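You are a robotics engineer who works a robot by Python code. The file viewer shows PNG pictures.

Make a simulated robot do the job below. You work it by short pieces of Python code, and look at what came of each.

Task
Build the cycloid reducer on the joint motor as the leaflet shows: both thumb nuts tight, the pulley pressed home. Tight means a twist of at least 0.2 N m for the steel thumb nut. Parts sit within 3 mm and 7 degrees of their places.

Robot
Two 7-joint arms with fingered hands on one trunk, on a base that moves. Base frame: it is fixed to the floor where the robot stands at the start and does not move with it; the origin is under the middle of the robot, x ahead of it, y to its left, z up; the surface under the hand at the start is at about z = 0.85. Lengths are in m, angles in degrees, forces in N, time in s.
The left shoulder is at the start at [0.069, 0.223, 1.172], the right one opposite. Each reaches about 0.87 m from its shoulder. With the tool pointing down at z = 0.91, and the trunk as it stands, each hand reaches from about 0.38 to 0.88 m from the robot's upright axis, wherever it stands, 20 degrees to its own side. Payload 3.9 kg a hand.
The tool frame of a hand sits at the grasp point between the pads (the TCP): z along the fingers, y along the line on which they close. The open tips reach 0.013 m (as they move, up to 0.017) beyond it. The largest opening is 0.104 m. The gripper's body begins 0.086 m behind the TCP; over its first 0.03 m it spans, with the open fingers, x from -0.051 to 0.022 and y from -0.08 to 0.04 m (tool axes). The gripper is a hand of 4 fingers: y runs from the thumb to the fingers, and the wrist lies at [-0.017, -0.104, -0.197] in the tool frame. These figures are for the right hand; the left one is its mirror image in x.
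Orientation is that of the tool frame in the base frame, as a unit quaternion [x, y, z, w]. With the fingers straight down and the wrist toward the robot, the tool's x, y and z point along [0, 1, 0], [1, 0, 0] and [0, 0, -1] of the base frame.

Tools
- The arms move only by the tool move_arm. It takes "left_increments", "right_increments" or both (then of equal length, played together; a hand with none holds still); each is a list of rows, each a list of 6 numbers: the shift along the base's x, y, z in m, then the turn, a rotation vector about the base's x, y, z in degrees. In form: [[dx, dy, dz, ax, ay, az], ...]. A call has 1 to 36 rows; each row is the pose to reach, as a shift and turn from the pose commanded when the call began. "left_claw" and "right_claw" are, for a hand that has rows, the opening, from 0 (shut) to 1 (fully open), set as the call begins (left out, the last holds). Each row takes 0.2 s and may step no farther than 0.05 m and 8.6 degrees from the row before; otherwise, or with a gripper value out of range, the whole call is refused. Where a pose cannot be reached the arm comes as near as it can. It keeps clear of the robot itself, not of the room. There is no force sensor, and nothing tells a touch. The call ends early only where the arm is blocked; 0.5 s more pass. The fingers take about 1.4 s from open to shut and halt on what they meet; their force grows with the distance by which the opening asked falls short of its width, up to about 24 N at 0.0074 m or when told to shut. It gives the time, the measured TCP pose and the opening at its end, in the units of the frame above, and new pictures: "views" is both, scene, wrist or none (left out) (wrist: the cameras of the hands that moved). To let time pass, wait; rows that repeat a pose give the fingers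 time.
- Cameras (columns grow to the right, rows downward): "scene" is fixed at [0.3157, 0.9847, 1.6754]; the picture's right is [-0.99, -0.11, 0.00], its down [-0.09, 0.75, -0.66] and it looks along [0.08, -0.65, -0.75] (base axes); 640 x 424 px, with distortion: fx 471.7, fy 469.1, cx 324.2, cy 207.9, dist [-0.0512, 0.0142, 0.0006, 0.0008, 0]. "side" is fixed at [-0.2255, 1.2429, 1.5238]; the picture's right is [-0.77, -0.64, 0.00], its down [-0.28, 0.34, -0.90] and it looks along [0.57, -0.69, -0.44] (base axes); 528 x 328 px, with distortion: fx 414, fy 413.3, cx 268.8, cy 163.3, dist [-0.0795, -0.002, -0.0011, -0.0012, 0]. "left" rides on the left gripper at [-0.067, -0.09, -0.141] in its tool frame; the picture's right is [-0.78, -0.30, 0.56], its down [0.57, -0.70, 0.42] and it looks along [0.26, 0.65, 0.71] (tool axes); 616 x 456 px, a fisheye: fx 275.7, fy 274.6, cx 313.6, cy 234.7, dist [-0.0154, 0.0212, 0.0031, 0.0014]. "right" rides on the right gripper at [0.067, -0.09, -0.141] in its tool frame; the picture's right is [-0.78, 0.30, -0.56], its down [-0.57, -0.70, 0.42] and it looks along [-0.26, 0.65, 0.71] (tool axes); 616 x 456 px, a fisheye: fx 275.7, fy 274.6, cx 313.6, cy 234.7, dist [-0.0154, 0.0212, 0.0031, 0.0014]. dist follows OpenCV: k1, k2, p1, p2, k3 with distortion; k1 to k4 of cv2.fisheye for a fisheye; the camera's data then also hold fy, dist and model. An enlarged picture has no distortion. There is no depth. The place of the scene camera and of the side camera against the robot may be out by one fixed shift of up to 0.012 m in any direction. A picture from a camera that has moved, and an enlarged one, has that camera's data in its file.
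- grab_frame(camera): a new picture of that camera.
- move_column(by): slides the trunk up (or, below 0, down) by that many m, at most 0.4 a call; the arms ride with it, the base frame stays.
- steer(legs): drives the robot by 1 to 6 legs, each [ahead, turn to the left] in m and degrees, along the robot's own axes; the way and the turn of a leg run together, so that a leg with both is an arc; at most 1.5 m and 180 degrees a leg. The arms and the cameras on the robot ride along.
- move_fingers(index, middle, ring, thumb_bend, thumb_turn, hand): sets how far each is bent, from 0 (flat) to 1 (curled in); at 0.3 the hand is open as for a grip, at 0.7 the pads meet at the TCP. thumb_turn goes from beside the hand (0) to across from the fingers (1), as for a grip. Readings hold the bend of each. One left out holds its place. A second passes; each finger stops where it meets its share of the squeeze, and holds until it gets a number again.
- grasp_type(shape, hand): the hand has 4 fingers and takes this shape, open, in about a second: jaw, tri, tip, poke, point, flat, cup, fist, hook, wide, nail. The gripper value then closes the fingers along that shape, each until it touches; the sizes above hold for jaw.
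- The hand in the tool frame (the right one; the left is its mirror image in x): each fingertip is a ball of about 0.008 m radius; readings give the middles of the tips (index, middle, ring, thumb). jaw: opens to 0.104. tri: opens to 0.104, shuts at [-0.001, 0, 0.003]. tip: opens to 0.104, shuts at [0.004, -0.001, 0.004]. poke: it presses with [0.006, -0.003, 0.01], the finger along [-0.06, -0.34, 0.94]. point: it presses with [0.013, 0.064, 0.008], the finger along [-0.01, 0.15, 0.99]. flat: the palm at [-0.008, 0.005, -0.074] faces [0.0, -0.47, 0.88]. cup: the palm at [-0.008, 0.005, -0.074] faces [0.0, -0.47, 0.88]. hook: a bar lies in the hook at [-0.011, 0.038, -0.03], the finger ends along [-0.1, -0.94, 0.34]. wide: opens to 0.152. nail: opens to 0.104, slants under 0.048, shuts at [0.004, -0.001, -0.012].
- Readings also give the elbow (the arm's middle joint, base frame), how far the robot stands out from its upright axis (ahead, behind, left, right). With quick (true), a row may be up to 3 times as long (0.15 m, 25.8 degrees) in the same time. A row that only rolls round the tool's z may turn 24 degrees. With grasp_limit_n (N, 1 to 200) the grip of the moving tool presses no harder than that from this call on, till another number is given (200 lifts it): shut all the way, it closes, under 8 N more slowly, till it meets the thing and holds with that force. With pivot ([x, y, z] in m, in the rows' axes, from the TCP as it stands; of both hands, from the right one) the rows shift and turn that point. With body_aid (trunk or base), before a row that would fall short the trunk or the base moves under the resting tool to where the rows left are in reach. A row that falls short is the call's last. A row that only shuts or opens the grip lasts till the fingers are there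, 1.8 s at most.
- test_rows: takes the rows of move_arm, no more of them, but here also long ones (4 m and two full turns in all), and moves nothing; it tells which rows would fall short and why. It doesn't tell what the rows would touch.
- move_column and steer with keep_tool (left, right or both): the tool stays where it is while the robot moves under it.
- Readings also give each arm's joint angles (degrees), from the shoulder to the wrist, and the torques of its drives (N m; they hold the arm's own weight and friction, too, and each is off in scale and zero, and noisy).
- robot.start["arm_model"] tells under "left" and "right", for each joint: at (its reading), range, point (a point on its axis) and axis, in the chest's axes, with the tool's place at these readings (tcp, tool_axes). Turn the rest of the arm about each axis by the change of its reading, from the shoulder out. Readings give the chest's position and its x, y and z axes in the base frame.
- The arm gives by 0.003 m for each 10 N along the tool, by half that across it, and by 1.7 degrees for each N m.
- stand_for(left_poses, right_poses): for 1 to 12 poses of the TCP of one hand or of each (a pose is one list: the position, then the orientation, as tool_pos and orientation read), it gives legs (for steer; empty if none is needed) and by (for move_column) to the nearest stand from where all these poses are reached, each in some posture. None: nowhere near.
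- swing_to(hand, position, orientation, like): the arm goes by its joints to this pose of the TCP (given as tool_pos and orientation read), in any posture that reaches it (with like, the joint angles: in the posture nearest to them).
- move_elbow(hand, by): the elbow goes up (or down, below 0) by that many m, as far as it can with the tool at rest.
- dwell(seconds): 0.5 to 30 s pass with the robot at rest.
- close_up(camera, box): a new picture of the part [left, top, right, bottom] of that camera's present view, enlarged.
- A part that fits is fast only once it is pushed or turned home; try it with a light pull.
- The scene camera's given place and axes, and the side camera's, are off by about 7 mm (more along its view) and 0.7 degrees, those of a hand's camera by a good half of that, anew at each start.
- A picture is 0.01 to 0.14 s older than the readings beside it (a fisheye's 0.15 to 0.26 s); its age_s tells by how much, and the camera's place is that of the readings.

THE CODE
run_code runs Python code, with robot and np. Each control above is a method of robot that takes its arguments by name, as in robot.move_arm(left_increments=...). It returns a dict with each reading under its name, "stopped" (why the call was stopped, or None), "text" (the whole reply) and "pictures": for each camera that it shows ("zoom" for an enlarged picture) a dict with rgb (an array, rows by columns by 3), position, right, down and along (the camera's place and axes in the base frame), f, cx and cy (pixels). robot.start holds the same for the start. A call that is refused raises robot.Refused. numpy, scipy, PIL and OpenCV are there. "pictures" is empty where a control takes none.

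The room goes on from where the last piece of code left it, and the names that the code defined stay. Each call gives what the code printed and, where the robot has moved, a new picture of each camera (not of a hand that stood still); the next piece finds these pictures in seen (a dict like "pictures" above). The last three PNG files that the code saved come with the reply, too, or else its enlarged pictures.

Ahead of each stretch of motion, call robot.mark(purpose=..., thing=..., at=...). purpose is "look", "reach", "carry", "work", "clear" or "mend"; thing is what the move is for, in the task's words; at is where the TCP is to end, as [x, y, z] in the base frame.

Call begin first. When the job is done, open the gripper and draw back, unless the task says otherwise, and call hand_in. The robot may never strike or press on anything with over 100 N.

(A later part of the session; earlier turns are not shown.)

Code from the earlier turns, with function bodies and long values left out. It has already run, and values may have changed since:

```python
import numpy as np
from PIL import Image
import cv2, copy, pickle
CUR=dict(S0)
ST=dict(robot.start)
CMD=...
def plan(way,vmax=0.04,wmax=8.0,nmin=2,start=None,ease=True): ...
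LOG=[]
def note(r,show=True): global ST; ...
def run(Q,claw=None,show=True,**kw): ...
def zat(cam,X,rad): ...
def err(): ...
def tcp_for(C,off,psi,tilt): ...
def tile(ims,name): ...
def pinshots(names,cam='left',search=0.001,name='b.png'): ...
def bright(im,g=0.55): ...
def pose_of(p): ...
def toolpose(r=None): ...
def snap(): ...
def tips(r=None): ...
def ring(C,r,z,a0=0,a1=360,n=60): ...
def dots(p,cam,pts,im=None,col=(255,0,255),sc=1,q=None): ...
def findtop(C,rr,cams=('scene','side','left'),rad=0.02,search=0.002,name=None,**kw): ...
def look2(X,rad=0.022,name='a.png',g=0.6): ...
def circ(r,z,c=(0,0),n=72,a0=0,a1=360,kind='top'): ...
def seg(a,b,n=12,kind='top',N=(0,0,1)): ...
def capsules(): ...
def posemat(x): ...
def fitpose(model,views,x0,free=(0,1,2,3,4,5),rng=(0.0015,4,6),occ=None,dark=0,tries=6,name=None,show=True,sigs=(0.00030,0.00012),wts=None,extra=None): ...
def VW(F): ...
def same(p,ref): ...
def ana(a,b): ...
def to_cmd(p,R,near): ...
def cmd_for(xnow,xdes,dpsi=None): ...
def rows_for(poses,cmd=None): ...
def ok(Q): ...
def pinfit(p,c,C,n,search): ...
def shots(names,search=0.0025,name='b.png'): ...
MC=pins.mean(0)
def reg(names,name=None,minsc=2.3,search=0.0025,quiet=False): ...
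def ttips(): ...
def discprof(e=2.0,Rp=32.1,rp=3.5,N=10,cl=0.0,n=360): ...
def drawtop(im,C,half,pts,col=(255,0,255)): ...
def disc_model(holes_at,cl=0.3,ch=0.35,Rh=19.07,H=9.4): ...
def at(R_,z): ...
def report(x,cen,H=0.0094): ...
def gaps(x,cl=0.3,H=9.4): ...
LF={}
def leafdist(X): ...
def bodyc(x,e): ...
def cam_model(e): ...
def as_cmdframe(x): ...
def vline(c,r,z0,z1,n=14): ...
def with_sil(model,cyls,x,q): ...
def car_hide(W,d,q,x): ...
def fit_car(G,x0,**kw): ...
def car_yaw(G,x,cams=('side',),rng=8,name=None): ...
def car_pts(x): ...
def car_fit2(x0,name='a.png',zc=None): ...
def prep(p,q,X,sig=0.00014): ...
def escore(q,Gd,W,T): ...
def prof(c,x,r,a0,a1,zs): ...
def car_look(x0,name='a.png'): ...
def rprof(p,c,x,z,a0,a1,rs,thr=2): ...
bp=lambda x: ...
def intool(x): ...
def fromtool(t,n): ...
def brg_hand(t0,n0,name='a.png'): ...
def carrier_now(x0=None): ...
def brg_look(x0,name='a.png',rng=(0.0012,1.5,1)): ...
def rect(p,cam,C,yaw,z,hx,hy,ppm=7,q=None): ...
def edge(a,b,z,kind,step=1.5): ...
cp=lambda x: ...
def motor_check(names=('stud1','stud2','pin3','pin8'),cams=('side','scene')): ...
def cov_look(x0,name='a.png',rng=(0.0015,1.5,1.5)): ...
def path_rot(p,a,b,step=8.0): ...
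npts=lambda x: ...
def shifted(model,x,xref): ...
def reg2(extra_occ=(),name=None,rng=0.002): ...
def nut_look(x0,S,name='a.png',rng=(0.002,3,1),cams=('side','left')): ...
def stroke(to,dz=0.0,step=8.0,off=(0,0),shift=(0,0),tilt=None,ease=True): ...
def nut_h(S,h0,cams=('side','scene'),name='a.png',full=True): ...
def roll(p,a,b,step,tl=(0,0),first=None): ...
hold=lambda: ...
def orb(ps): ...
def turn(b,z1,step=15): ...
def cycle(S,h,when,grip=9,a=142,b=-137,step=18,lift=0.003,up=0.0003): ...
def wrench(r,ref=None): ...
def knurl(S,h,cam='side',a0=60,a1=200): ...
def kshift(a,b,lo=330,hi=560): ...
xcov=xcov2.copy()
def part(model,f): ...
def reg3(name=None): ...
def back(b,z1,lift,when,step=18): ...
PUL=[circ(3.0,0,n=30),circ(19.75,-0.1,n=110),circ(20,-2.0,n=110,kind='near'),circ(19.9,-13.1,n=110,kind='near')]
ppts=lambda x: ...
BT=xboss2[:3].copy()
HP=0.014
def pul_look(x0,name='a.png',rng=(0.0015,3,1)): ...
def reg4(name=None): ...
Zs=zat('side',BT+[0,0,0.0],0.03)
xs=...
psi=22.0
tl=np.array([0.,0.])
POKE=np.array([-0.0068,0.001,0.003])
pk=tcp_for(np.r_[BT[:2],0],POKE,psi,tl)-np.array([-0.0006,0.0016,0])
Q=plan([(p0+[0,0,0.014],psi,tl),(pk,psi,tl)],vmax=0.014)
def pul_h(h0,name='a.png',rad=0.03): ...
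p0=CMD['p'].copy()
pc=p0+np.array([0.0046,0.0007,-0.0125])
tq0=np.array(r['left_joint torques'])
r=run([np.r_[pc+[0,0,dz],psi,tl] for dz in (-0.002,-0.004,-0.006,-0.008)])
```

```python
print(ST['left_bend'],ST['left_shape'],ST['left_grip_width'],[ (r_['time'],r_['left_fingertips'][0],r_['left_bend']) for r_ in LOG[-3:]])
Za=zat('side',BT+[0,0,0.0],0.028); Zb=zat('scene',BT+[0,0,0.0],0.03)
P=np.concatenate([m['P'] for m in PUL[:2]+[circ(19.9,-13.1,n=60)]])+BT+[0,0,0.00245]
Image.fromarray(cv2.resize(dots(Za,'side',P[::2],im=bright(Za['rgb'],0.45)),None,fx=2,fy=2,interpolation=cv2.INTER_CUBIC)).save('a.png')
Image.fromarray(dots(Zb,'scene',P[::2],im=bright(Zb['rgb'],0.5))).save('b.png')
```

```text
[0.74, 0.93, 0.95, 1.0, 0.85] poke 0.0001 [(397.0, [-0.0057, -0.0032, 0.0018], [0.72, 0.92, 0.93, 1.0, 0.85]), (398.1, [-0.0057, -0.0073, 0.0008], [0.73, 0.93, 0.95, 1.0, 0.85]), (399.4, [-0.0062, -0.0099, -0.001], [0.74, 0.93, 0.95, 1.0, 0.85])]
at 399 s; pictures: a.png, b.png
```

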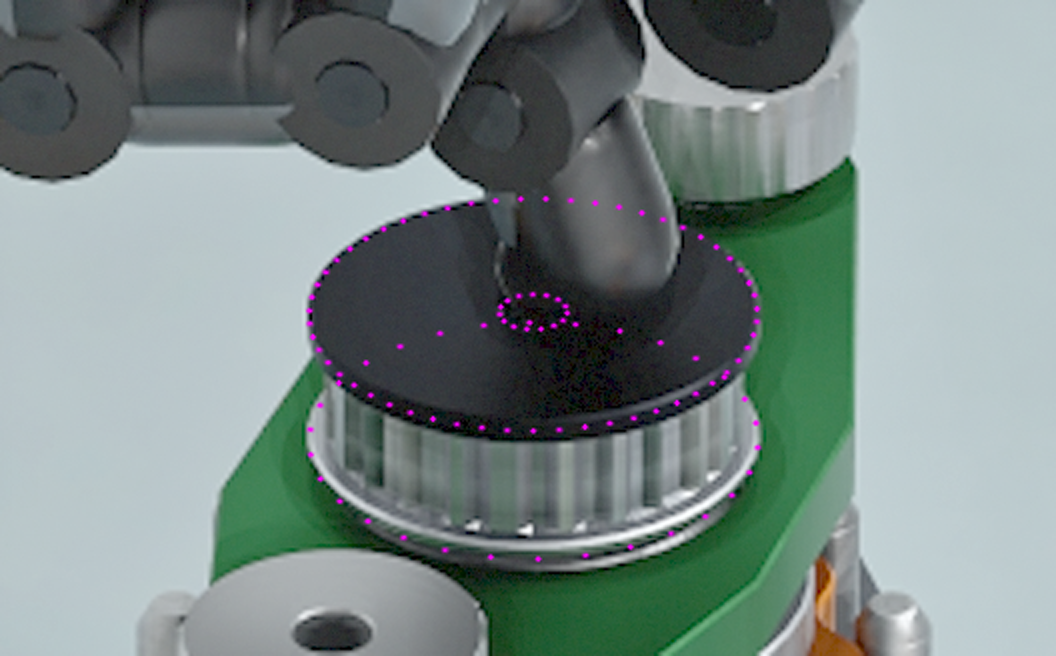

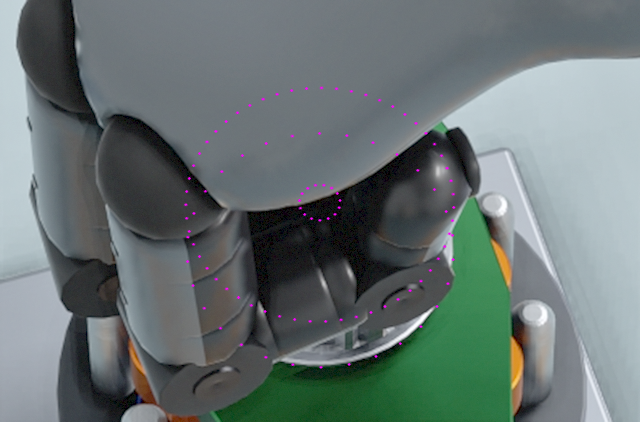

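```python
TRI=np.array([0.0008,-0.0015,0])
pt=tcp_for(np.r_[BT[:2],0],TRI,psi,tl)-np.array([-0.0008,0.002,0]); pt[2]=1.0015
robot.mark(purpose="mend",thing="pulley",at=[float(v) for v in pt])
p0=CMD['p'].copy()
r=run(plan([(p0+[0,0,0.01],psi,tl),(pt,psi,tl)],vmax=0.01))
note(robot.grasp_type(shape='tri',hand='left'),False)
r=run(np.r_[hold(),[np.r_[pt-[0,0,dz],psi,tl] for dz in (0.003,0.0055)]],claw=0.0,grasp_limit_n=200)
tq0=np.array(r['left_joint torques']); print(np.array(ST['left_fingertips'])*1000)
CUR['side']=robot.grab_frame(camera='side')['pictures']['side']; snap(); reg4()
hp=pul_h(2.4); print('tips',np.round((ttips()[[0,1,3]]-BT)*1000,1))
```

```text
t 400.6 pos [0.3627, 0.5693, 0.9988] err mm [ 0.4 -0.8 -2.7] rot err [-0.38  0.26 -0.24] w 0.0001 stopped None
t 405.9 pos [0.3595, 0.57, 0.9954] err mm [-2.8 -0.1 -0.6] rot err [-0.44  0.16 -0.08] w 0.0 stopped None
[[ -7.    2.9   4.4]
 [ 10.7   0.4   1.9]
 [ 29.7  -7.4 -58. ]
 [  0.4  -3.7   0.5]]
tool [0.3615 0.5709 0.9948] yaw 21.90 err mm [-0.7  0.8 -1.2] yaw -0.10 tilt [ 0.04 -0.24]
reg4 [-0.51  0.98  2.83]
pulley top over boss 2.76, tilt [-0.5 -0.4] gap to cover 1.25
tips [[ 6.6 -5.8 15.4]
 [-2.4  9.7 17.9]
 [-2.3 -1.4 19.3]]
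at 406 s; pictures: scene, left, side, a.png
```

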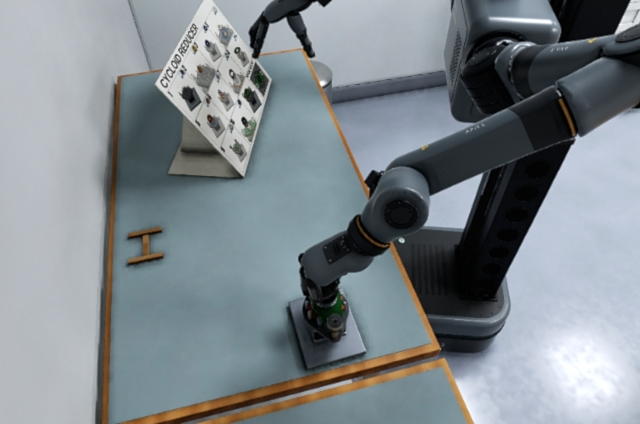

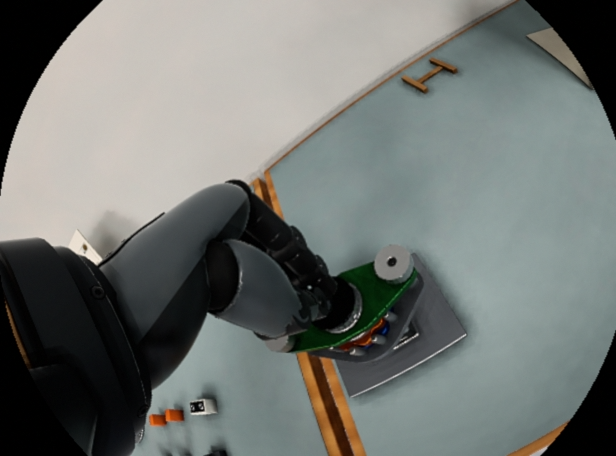

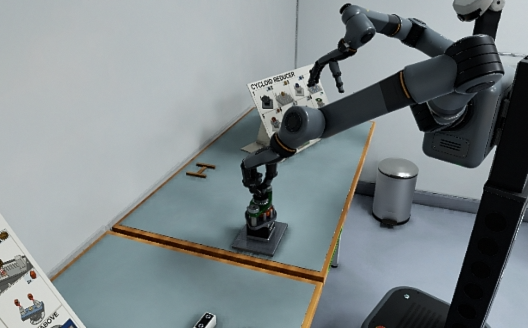

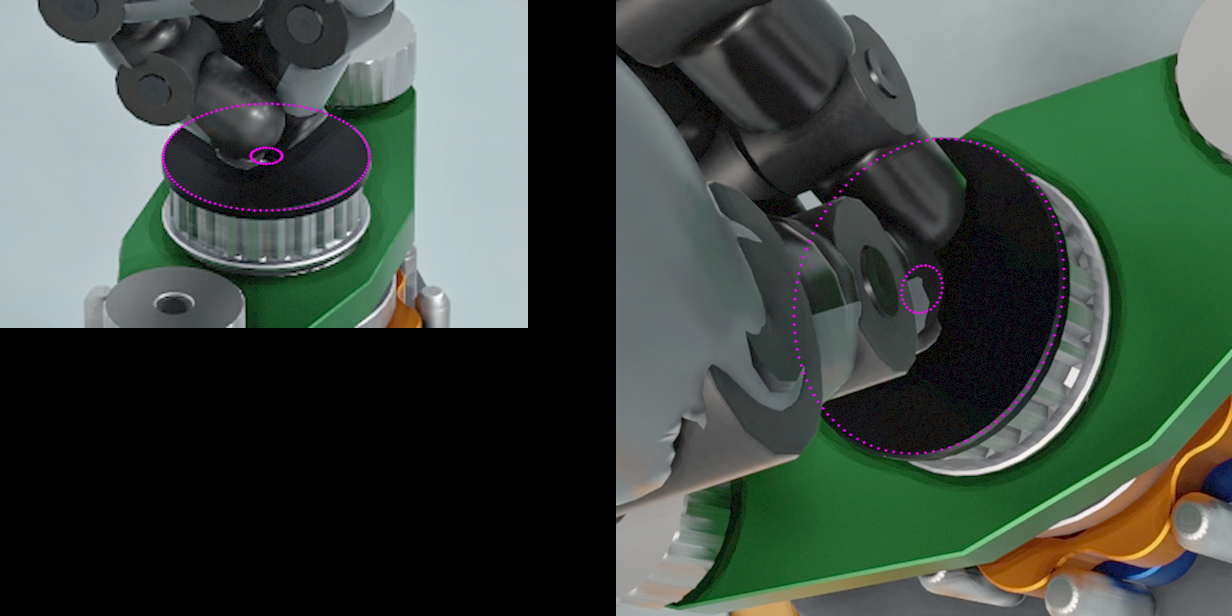

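```python
p0=CMD['p'].copy()
robot.mark(purpose="work",thing="pulley",at=[float(v) for v in p0-[0,0,0.008]])
r=run([np.r_[p0+[0,0,dz],psi,tl] for dz in (-0.003,-0.006,-0.009,-0.0115,-0.0135)])
print('load',np.round(wrench(r,tq0),1),np.array(ST['left_fingertips'])[[0,1,3]]*1000)
CUR['side']=robot.grab_frame(camera='side')['pictures']['side']; snap(); reg4()
hp=pul_h(2.0); print('tips',np.round((ttips()[[0,1,3]]-BT)*1000,1))
```

```text
t 407.2 pos [0.3615, 0.5695, 0.9901] err mm [-0.8 -0.6  7.6] rot err [-0.07 -0.51 -0.14] w 0.0 stopped None
load [  5.4   2.6 -18.7  -0.4   0.7  -0.2] [[-7.   3.   2.5]
 [10.7  0.4  1.9]
 [ 0.4 -3.7  0.5]]
tool [0.3619 0.5699 0.9908] yaw 21.97 err mm [-0.4 -0.3  8.3] yaw -0.03 tilt [-0.63 -0.28]
reg4 [1.12 1.41 0.01]
pulley top over boss 3.60, tilt [0.8 0.7] gap to cover 2.08
tips [[ 8.7 -6.4 10.6]
 [-0.4  9.  11.1]
 [-0.3 -2.  12.5]]
at 407 s; pictures: scene, left, side, a.png
```

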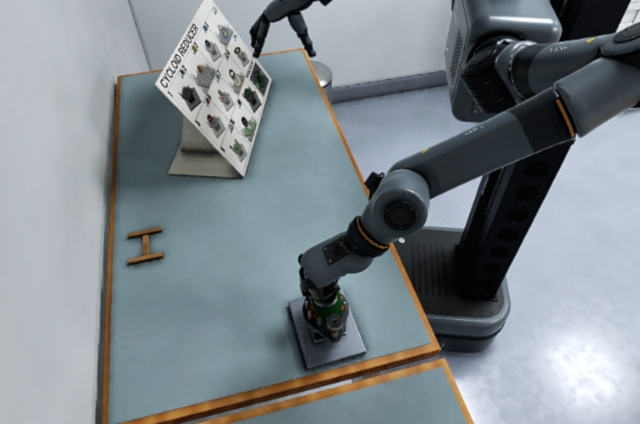

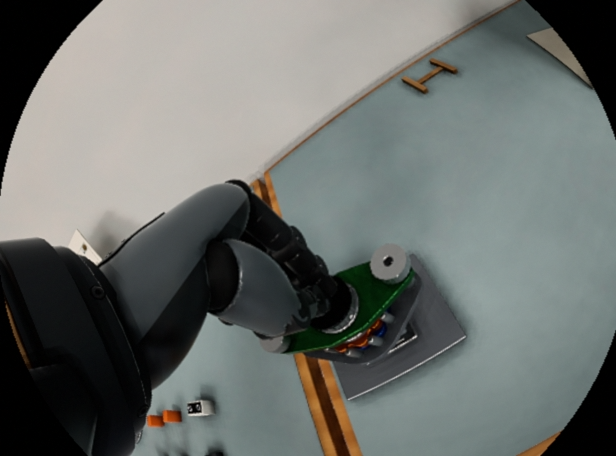

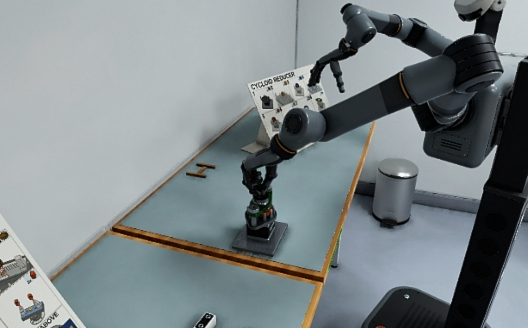

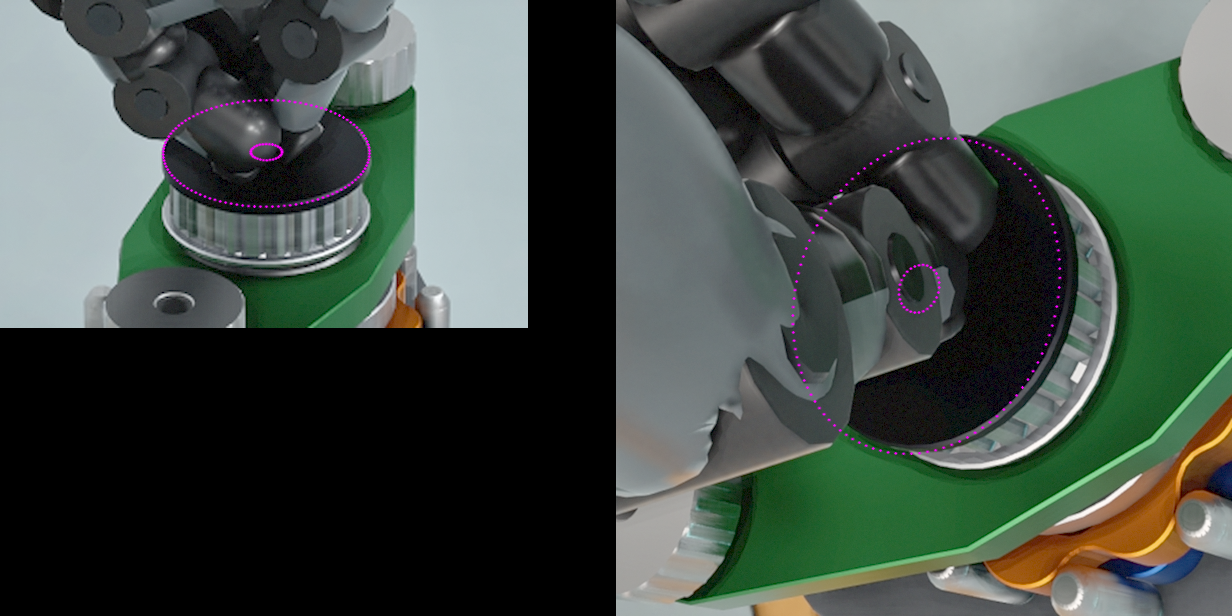

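```python
def pul_full(x0,name='a.png'):
    G={'side':zat('side',BT+[0,0,-0.004],0.027),'left':zat('left',BT+[0,0,-0.004],0.03)}
    tp=ttips(); occ=[(tp[0],0.009),(tp[1],0.009),(tp[3],0.011),(tp[3]+CMD['R']@[0,-0.012,-0.015],0.014),(tp[0]+CMD['R']@[0,0.014,-0.012],0.01),(tp[1]+CMD['R']@[0,0.014,-0.012],0.01)]
    xa=fitpose(PUL[1:],VW(G),x0,free=(0,1,2,3,4),rng=(0.001,2,1),tries=10,occ=occ,show=False,sigs=(0.0003,0.00013)); n=posemat(xa)[:,2]
    print('top',np.round((xa[:3]-BT)*1000,2),'tilt',np.round(xa[3:5],1),'low side %.0f'%np.degrees(np.arctan2(n[1],n[0])),'bottom',np.round((xa[:3]-HP*n-BT)*1000,2))
    P=np.concatenate([m['P'] for m in PUL[1:]])[::2]
    tile([cv2.resize(dots(G['side'],'side',P@posemat(xa).T+xa[:3],im=bright(G['side']['rgb'],0.5)),None,fx=1.2,fy=1.2,interpolation=cv2.INTER_CUBIC),dots(G['left'],'left',P@posemat(xa).T+xa[:3],im=bright(G['left']['rgb'],0.5))],name); return xa
xa=pul_full(np.r_[BT+[0.0006,-0.0008,0.0027],1,1,0])
Zs=zat('side',np.r_[MC[:2],0.955],0.045); Zc=zat('scene',np.r_[MC[:2],0.955],0.06)
tile([bright(Zs['rgb'],0.55),dots(Zc,'scene',cp(xcov),im=bright(Zc['rgb'],0.55))],'b.png')
```

```text
top [ 0.83 -0.69  2.74] tilt [0.8 1.3] low side -31 bottom [  0.51  -0.49 -11.25]
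at 407 s; pictures: a.png, b.png
```

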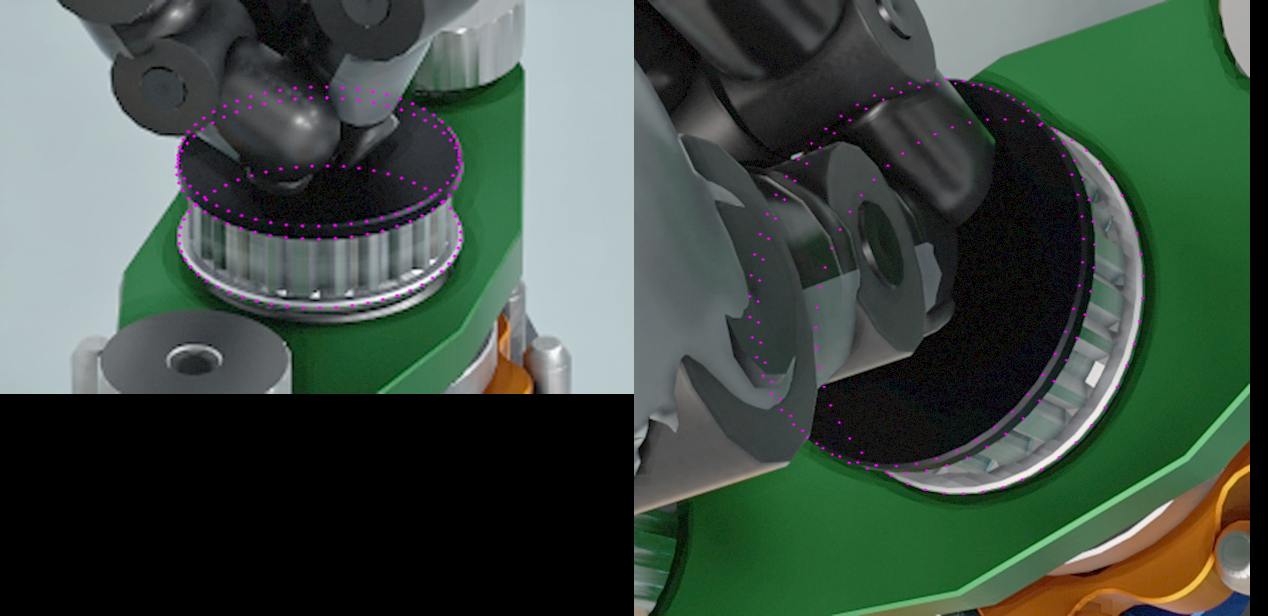

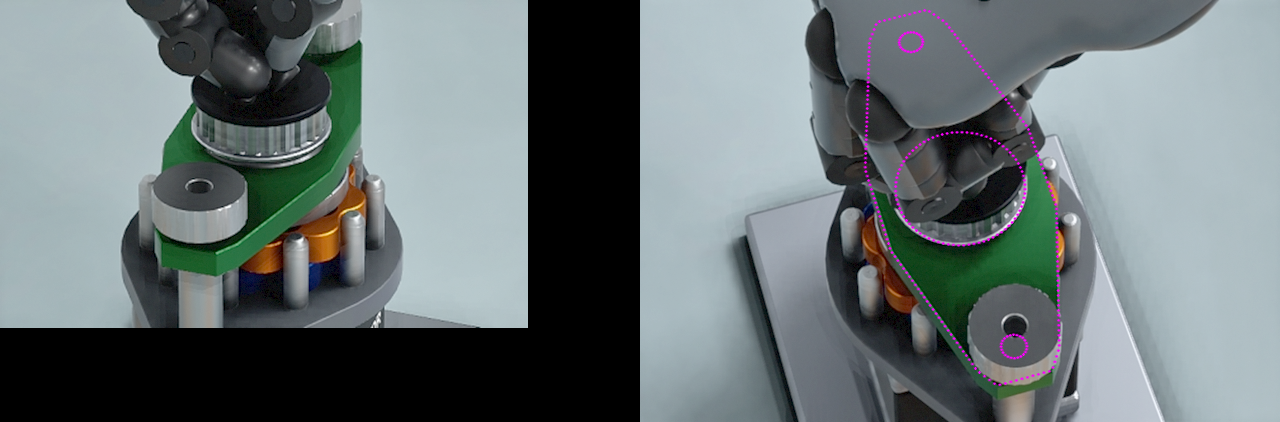

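```python
for k in range(2):
    p0=CMD['p'].copy()
    r=run([np.r_[p0+np.array([-0.0022,0.0004,-0.0045])*t,psi,tl] for t in (0.35,0.7,1.0)])
    w=wrench(r,tq0); print('load',np.round(w,1),np.array(ST['left_fingertips'])[[0,1,3]].tolist())
    CUR['side']=robot.grab_frame(camera='side')['pictures']['side']; snap(); reg4()
    xa=pul_full(np.r_[BT+[0.0002,-0.0002,0.0022],0.3,0.3,0])
    if r['stopped'] or abs(w[2])>45 or xa[2]-BT[2]<0.0019: break
```

```text
t 408.0 pos [0.3613, 0.5693, 0.99] err mm [ 1.2 -1.2 12. ] rot err [ 0.09 -0.89 -0.3 ] w 0.0 stopped None
load [  2.1  -0.5 -28.3   0.4   0.3   0.2] [[-0.007, 0.003, 0.0025], [0.0107, 0.0004, 0.0019], [0.0004, -0.0037, 0.0005]]
tool [0.3625 0.5686 0.9908] yaw 21.78 err mm [ 2.5 -1.9 12.8] yaw -0.22 tilt [-1.2  -0.22]
reg4 [0.31 2.38 0.17]
top [ 0.68 -0.81  2.8 ] tilt [1.  1.2] low side -41 bottom [  0.39  -0.56 -11.2 ]
t 408.8 pos [0.361, 0.5691, 0.99] err mm [ 3.1 -1.8 16.5] rot err [ 0.25 -1.27 -0.4 ] w 0.0 stopped None
load [ -4.6  -3.3 -34.3   0.5  -0.2   0.2] [[-0.0069, 0.0034, 0.0046], [0.0107, 0.0004, 0.0019], [0.0015, -0.0035, 0.0011]]
tool [0.3618 0.5681 0.9901] yaw 21.72 err mm [ 3.9 -2.8 16.6] yaw -0.29 tilt [-1.58 -0.31]
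reg4 [0.09 2.44 2.17]
top [ 0.2  -0.77  2.96] tilt [1.  1.5] low side -34 bottom [ -0.17  -0.53 -11.03]
at 409 s; pictures: scene, side, a.png
```

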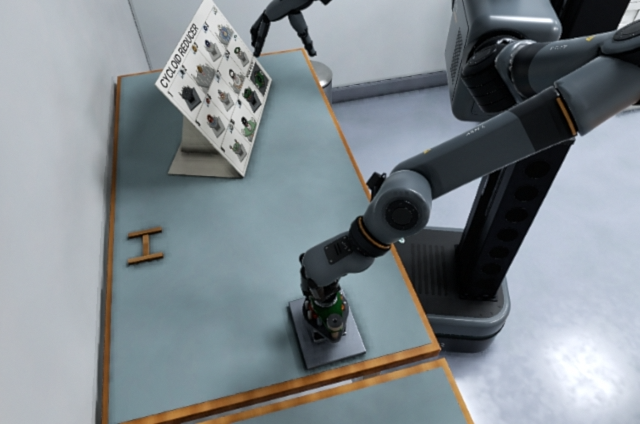

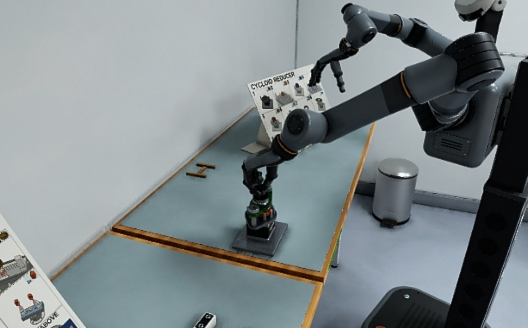

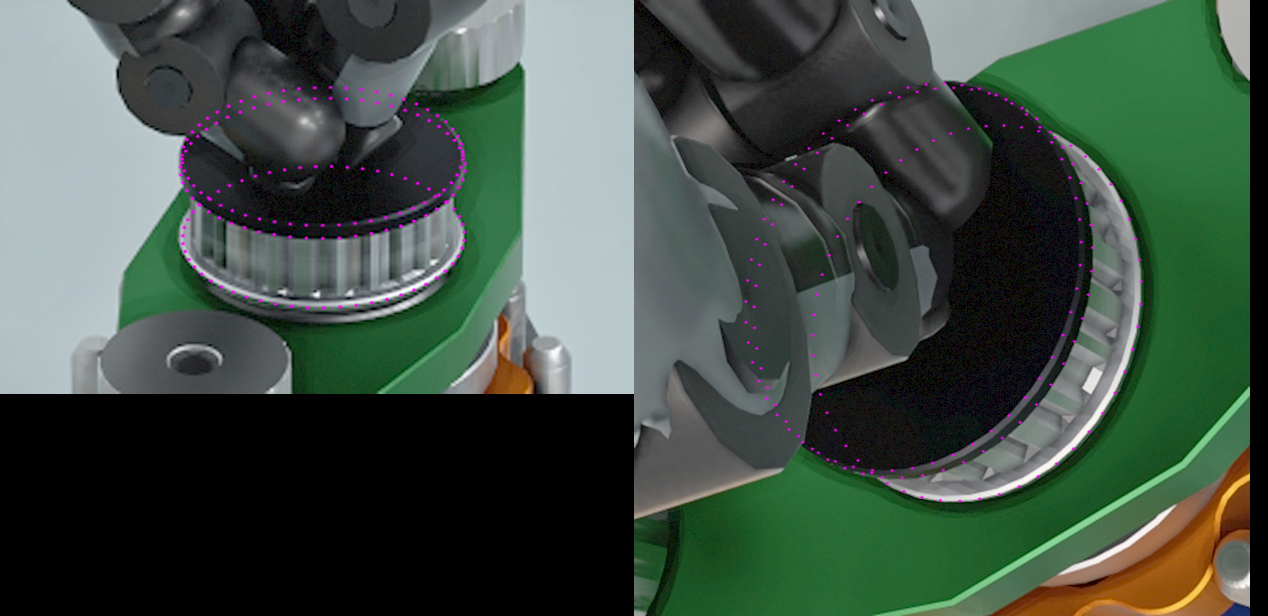

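```python
print(type(LF), LF if not hasattr(LF,'shape') else LF.shape)
for c in ['scene','side','left']:
    CUR[c]=robot.grab_frame(camera=c)['pictures'][c]
tile([CUR['scene']['rgb']],'a.png')
tile([CUR['left']['rgb']],'b.png')
tile([CUR['side']['rgb']],'c.png')
```

```text
<class 'dict'> {'TL': array([0.7489, 0.1938, 1.1161]), 'BL': array([0.5981, 0.1934, 0.8567]), 'TR': array([ 0.7358, -0.1976,  1.1225]), 'BR': array([ 0.5876, -0.1789,  0.8431])}
at 409 s; pictures: a.png, b.png, c.png
```

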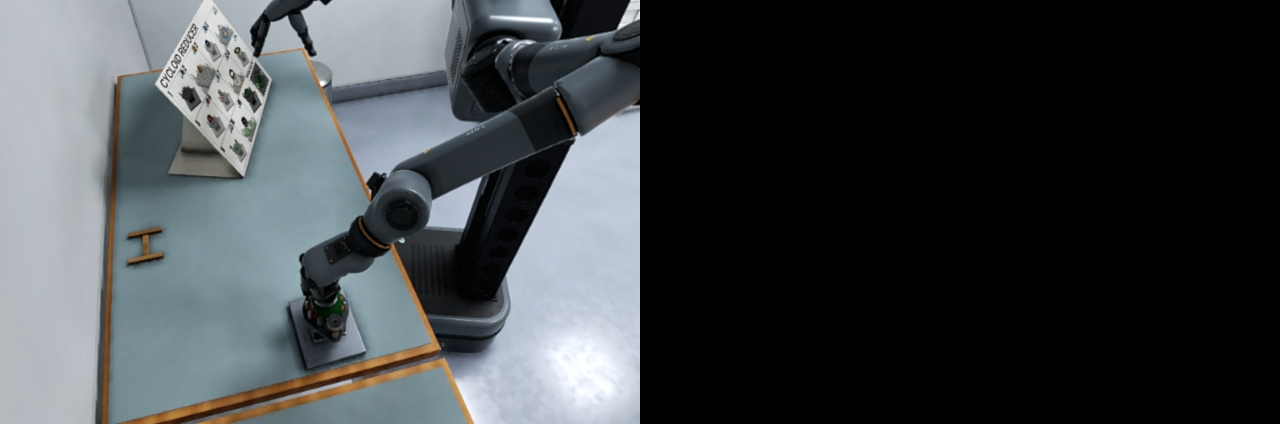

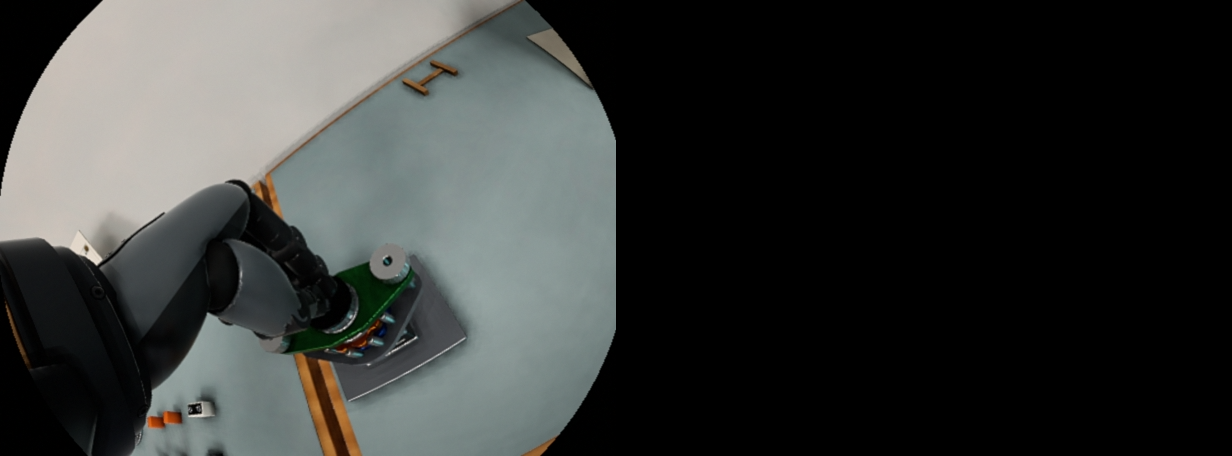

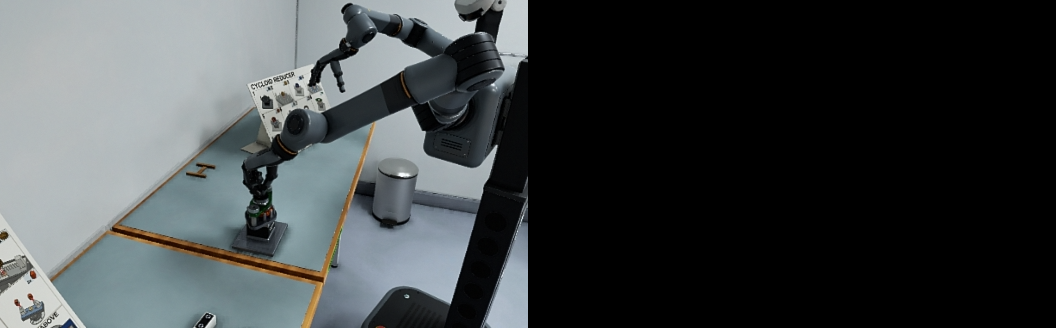

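```python
CUR['right']=robot.grab_frame(camera='right')['pictures']['right']
Image.fromarray(CUR['right']['rgb']).save('a.png')
z=robot.close_up(camera='scene',box=[205,55,285,175])['pictures']['zoom']
Image.fromarray(z['rgb']).save('b.png')
```

```text
at 409 s; pictures: a.png, b.png
```

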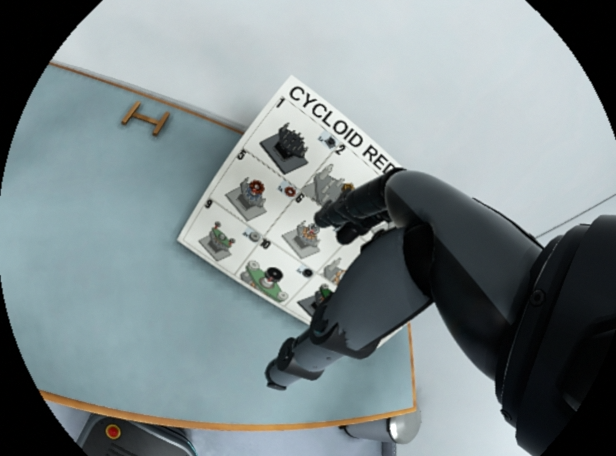

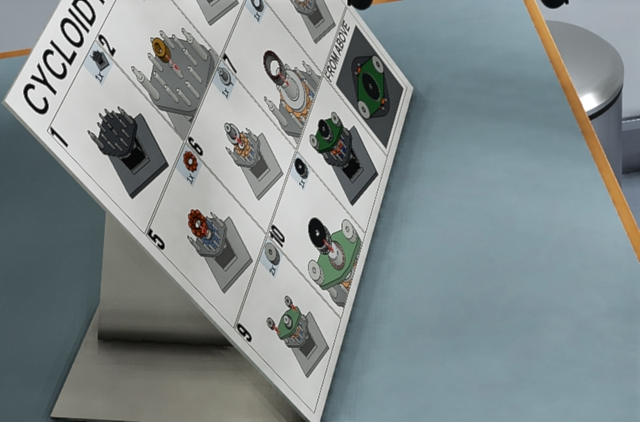

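```python
robot.mark(purpose='clear',thing='pulley',at=[0.3615,0.5703,1.003])
Q=plan([([0.3605,0.5705,0.990],22.0,[0,0]),([0.3615,0.5703,1.003],22.0,[0,0])],0.008,4)
print(np.round(Q,4))
r=run(Q)
print(np.round(wrench(r,tq0),2))
snap(); CUR['side']=robot.grab_frame(camera='side')['pictures']['side']
reg4()
h=pul_h(2.4,'a.png')
xa=pul_full(np.r_[BT+[0,0,0.0024],0,0,0],'b.png')
```

```text
[[ 0.3586  0.5708  0.9773 22.      0.      0.    ]
 [ 0.3599  0.5706  0.9849 22.      0.      0.    ]
 [ 0.3608  0.5705  0.9926 22.      0.      0.    ]
 [ 0.3614  0.5703  1.0003 22.      0.      0.    ]
 [ 0.3615  0.5703  1.003  22.      0.      0.    ]]
t 410.2 pos [0.3594, 0.5687, 1.0015] err mm [-2.1 -1.6 -1.5] rot err [-0.44  0.16 -0.14] w 0.0 stopped None
[ 2.96  1.42 -1.14 -0.18  0.62  0.  ]
tool [0.3601 0.5706 1.0023] yaw 22.01 err mm [-1.4  0.3 -0.7] yaw 0.01 tilt [ 0.03 -0.31]
reg4 [ 0.08  0.82 -0.08]
pulley top over boss 2.53, tilt [ 0.4 -0.3] gap to cover 1.02
top [-0.08  0.06  2.69] tilt [-0.2  0.4] low side 28 bottom [ -0.18   0.01 -11.31]
at 410 s; pictures: scene, right, left, side, a.png, b.png
```

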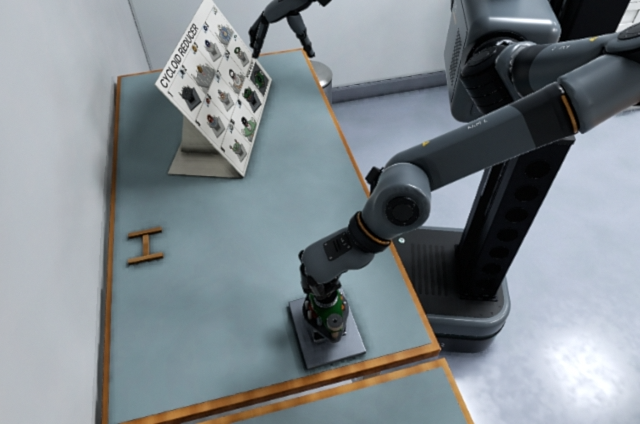

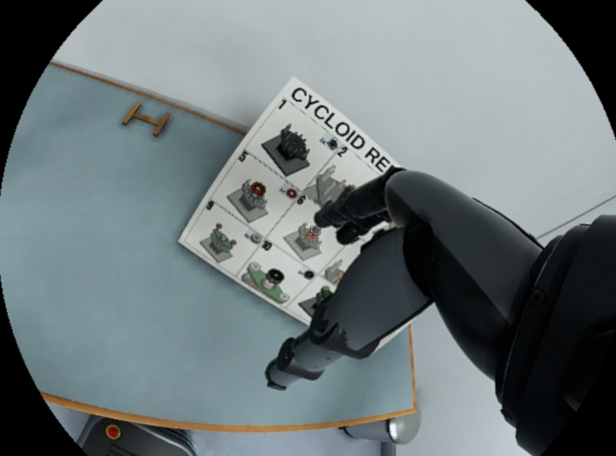

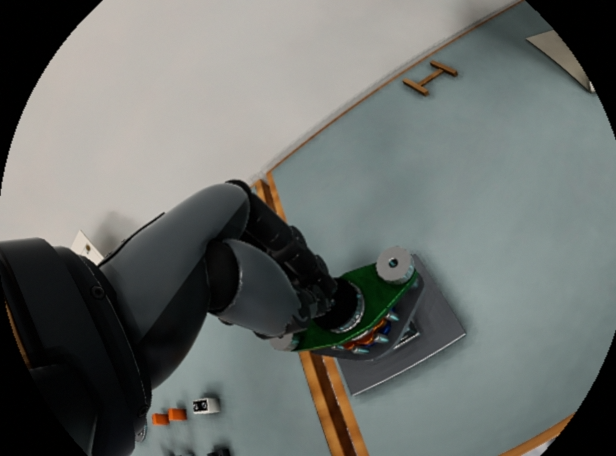

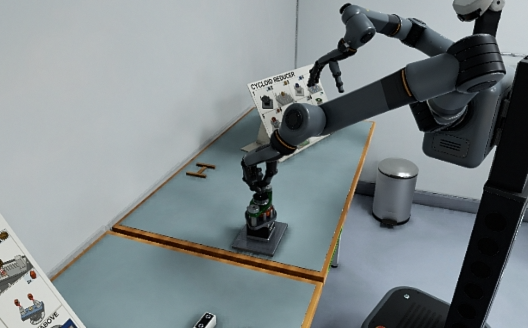

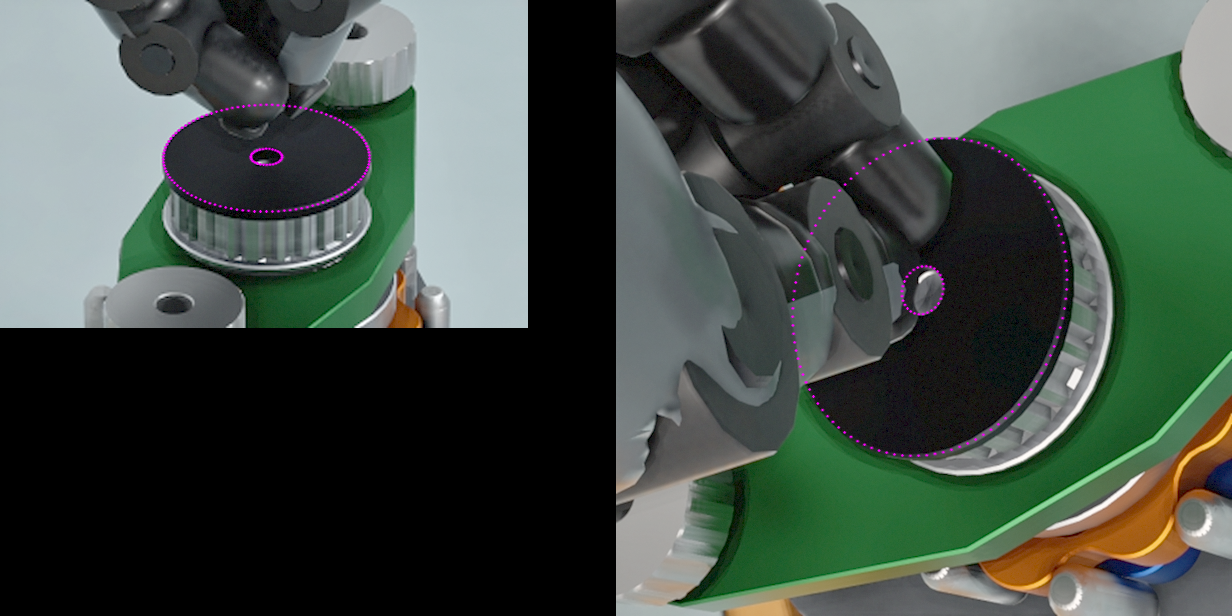

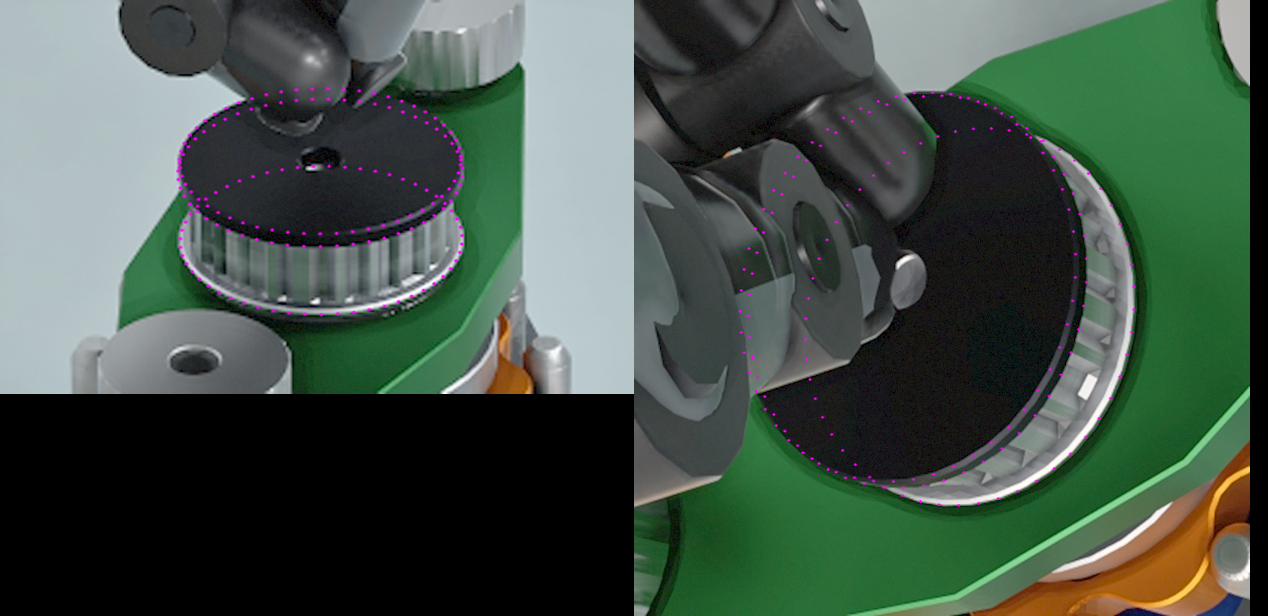

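```python
print(LOG[-1].keys())
for L_ in LOG[-26:]:
    try:
        w=wrench(L_,tq0)
        print(L_['time'],np.round(L_['cmd']['p'],4),L_['cmd']['psi'],np.round(L_['cmd']['tilt'],1),'act',L_['left_tool_pos'],'w',L_['left_grip_width'],'F',np.round(w[:3],1), [ (k,L_[k]) for k in L_ if 'shape' in k and 'left' in k])
    except Exception as e: print(e)
print(ST['text'])
```

```text
dict_keys(['stopped', 'text', 'time', 'left_tool_pos', 'left_orientation', 'left_grip_width', 'left_shape', 'left_bend', 'left_fingertips', 'left_joint angles', 'left_joint torques', 'left_elbow', 'right_tool_pos', 'right_orientation', 'right_grip_width', 'right_shape', 'right_bend', 'right_fingertips', 'right_joint angles', 'right_joint torques', 'right_elbow', "left joints allow a turn about the tool's z of", 'trunk travel left (down, up)', 'robot x, y, heading', 'stands out', 'chest position', 'chest axes', 'cmd'])
366.9 [0.3811 0.5224 0.9795] -153.0 [0. 0.] act [0.3762, 0.5284, 0.9775] w 0.0159 F [ 11.2 -18.3  12.1] [('left_shape', 'tri')]
368.4 [0.3811 0.5224 0.9795] -153.0 [0. 0.] act [0.3785, 0.5233, 0.9787] w 0.0431 F [ 8.1 -6.2 11.5] [('left_shape', 'tri')]
370.8 [0.3392 0.6206 0.9795] -97.0 [0. 0.] act [0.3382, 0.6198, 0.9776] w 0.0431 F [ 3.6 -2.9  8.5] [('left_shape', 'tri')]
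372.5 [0.3392 0.6206 0.9795] -97.0 [0. 0.] act [0.3368, 0.6196, 0.9796] w 0.0159 F [4.8 0.9 9.4] [('left_shape', 'tri')]
374.0 [0.3397 0.621  0.9795] -123.0 [0. 0.] act [0.3359, 0.621, 0.9784] w 0.015 F [10.9  0.5  9.9] [('left_shape', 'tri')]
375.1 [0.34   0.6211 0.9795] -137.0 [0. 0.] act [0.3377, 0.6221, 0.9781] w 0.0147 F [ 9.7 -5.6 10.2] [('left_shape', 'tri')]
376.6 [0.34   0.6211 0.9795] -137.0 [0. 0.] act [0.3399, 0.6211, 0.9796] w 0.0417 F [ 6.7 -2.2 10.2] [('left_shape', 'tri')]
380.3 [0.4858 0.659  0.8888] -25.0 [-0.4  0.2] act [0.4851, 0.6563, 0.8879] w 0.0543 F [ -3.1 -17.4  20.9] [('left_shape', 'tri')]
381.5 [0.4847 0.6596 0.8648] -25.0 [-0.4  0.2] act [0.4838, 0.6598, 0.8636] w 0.0543 F [ -2.1 -13.5  18.1] [('left_shape', 'tri')]
383.2 [0.4847 0.6596 0.8648] -25.0 [-0.4  0.2] act [0.4838, 0.6598, 0.8632] w 0.0314 F [ -2.7 -14.   20. ] [('left_shape', 'tri')]
386.1 [0.3612 0.5706 0.9928] 22.0 [-1.  1.] act [0.3585, 0.5711, 0.9916] w 0.0295 F [0.1 5.  2. ] [('left_shape', 'tri')]
387.0 [0.3619 0.5707 0.9885] 22.015080625826236 [-2.   0.3] act [0.3612, 0.571, 0.9879] w 0.0292 F [-0.6  4.2 -0.4] [('left_shape', 'tri')]
388.1 [0.3614 0.5704 0.9825] 22.015080625826236 [-2.   0.3] act [0.3607, 0.5709, 0.9826] w 0.0292 F [-1.   0.8 -1.8] [('left_shape', 'tri')]
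389.3 [0.3614 0.5704 0.978 ] 22.015080625826236 [-2.   0.3] act [0.3601, 0.569, 0.9761] w 0.0277 F [-2.5 -0.   0.8] [('left_shape', 'tri')]
394.1 [0.3614 0.5704 0.978 ] 22.015080625826236 [-2.   0.3] act [0.3606, 0.5689, 0.9772] w 0.0586 F [-3.1 -0.2  1. ] [('left_shape', 'tri')]
395.4 [0.3569 0.5766 1.004 ] 22.0 [0. 0.] act [0.3559, 0.5758, 1.0033] w 0.0589 F [ 3.4  0.1 -2.3] [('left_shape', 'tri')]
397.0 [0.3569 0.5766 1.004 ] 22.0 [0. 0.] act [0.3558, 0.5758, 1.0033] w 0.0001 F [ 2.8  0.7 -0.6] [('left_shape', 'poke')]
398.1 [0.3615 0.5773 0.9915] 22.0 [0. 0.] act [0.3601, 0.578, 0.9902] w 0.0001 F [ 1.6  0.3 -2. ] [('left_shape', 'poke')]
399.4 [0.3615 0.5773 0.9835] 22.0 [0. 0.] act [0.3601, 0.5773, 0.9868] w 0.0001 F [ 2.1  2.2 -6.4] [('left_shape', 'poke')]
400.6 [0.3623 0.5701 1.0015] 22.0 [0. 0.] act [0.3627, 0.5693, 0.9988] w 0.0001 F [4.6 5.  0.3] [('left_shape', 'poke')]
401.5 [0.3623 0.5701 1.0015] 22.0 [0. 0.] act [0.3624, 0.5693, 0.9987] w 0.0927 F [ 2.3  1.4 -1.9] [('left_shape', 'tri')]
405.9 [0.3623 0.5701 0.996 ] 22.0 [0. 0.] act [0.3595, 0.57, 0.9954] w 0.0 F [0. 0. 0.] [('left_shape', 'tri')]
407.2 [0.3623 0.5701 0.9825] 22.0 [0. 0.] act [0.3615, 0.5695, 0.9901] w 0.0 F [  5.4   2.6 -18.7] [('left_shape', 'tri')]
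408.0 [0.3601 0.5705 0.978 ] 22.0 [0. 0.] act [0.3613, 0.5693, 0.99] w 0.0 F [  2.1  -0.5 -28.3] [('left_shape', 'tri')]
408.8 [0.3579 0.5709 0.9735] 22.0 [0. 0.] act [0.361, 0.5691, 0.99] w 0.0 F [ -4.6  -3.3 -34.3] [('left_shape', 'tri')]
410.2 [0.3615 0.5703 1.003 ] 22.0 [0. 0.] act [0.3594, 0.5687, 1.0015] w 0.0 F [ 3.   1.4 -1.1] [('left_shape', 'tri')]
time: 410.2
left_tool_pos: [0.3594, 0.5687, 1.0015]
left_orientation: [0.56, 0.828, -0.004, 0.001]
left_grip_width: 0.0
left_shape: tri
left_bend: [0.71, 0.72, 1.0, 0.73, 1.0]
left_fingertips: [[-0.0072, 0.0036, 0.0038], [0.0107, 0.0004, 0.0019], [0.0302, -0.0039, -0.0644], [0.0015, -0.0035, 0.0011]]
left_joint angles: [51.9, 146.4, -82.0, 131.6, 93.1, -24.1, 30.5]
left_joint torques: [2.42, 7.86, 8.61, -4.83, -0.91, 0.68, 0.03]
left_elbow: [-0.0399, 0.4219, 1.3494]
right_tool_pos: [0.5007, 0.0728, 1.1262]
right_orientation: [0.707, 0.707, 0.0, 0.0]
right_grip_width: 0.1035
right_shape: jaw
right_bend: [0.3, 0.3, 0.3, 0.3, 0.98]
right_fingertips: [[0.0119, 0.0592, 0.0026], [-0.0106, 0.06, 0.0034], [-0.0348, 0.0607, 0.0001], [-0.0006, -0.0601, 0.0009]]
right_joint angles: [100.7, 40.5, -64.1, 96.5, -108.4, 93.3, -104.6]
right_joint torques: [16.18, 4.43, 9.09, -2.91, 0.15, -0.14, 0.15]
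right_elbow: [0.3594, -0.2813, 1.2825]
left joints allow a turn about the tool's z of: [0.0, -140.0]
trunk travel left (down, up): [-0.624, 0.316]
robot x, y, heading: [-0.0005, 0.0025, -0.0]
stands out: [0.578, 0.235, 0.627, 0.345]
chest position: [0.0005, 0.0006, 1.1713]
chest axes: [[1.0, 0.0005, -0.0002], [-0.0005, 1.0, -0.0003], [0.0002, 0.0003, 1.0]]
at 410 s; pictures: none, as the robot has not moved
```

```python
robot.mark(purpose='reach',thing='pulley (light pull to try it)',at=[0.3614,0.5704,0.980])
Q=np.array([[0.3615,0.5703,z_,22,0,0] for z_ in [1.003,1.002,1.000,0.997,0.992,0.9865,0.982,0.980]])
Q[:,0]=0.3614;Q[:,1]=0.5704
r=run(Q,claw=0.56,grasp_limit_n=8)
print(np.round(wrench(r,tq0),2))
snap(); CUR['side']=robot.grab_frame(camera='side')['pictures']['side']
print(np.round((ttips()-BT)*1000,1))
ZA={c:zat(c,BT+[0,0,-0.014],0.04) for c in ['side','left']}
tile([cv2.resize(bright(ZA['side']['rgb'],0.6),None,fx=1.2,fy=1.2,interpolation=cv2.INTER_CUBIC),bright(ZA['left']['rgb'],0.6)],'a.png')
```

```text
t 412.8 pos [0.3601, 0.5691, 0.9802] err mm [-1.3 -1.3  0.2] rot err [-0.38  0.26 -0.08] w 0.0587 stopped None
[-0.97 -0.59 -1.85  0.45 -0.56  0.18]
tool [0.3603 0.5709 0.9794] yaw 22.03 err mm [-1.1  0.5 -0.6] yaw 0.03 tilt [ 0.1  -0.31]
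[[ 37.6   2.5  -3.8]
 [ 31.3  23.5  -2.4]
 [-17.4  24.3  54.7]
 [-34.3 -15.5  -1.1]]
at 413 s; pictures: scene, left, side, a.png
```

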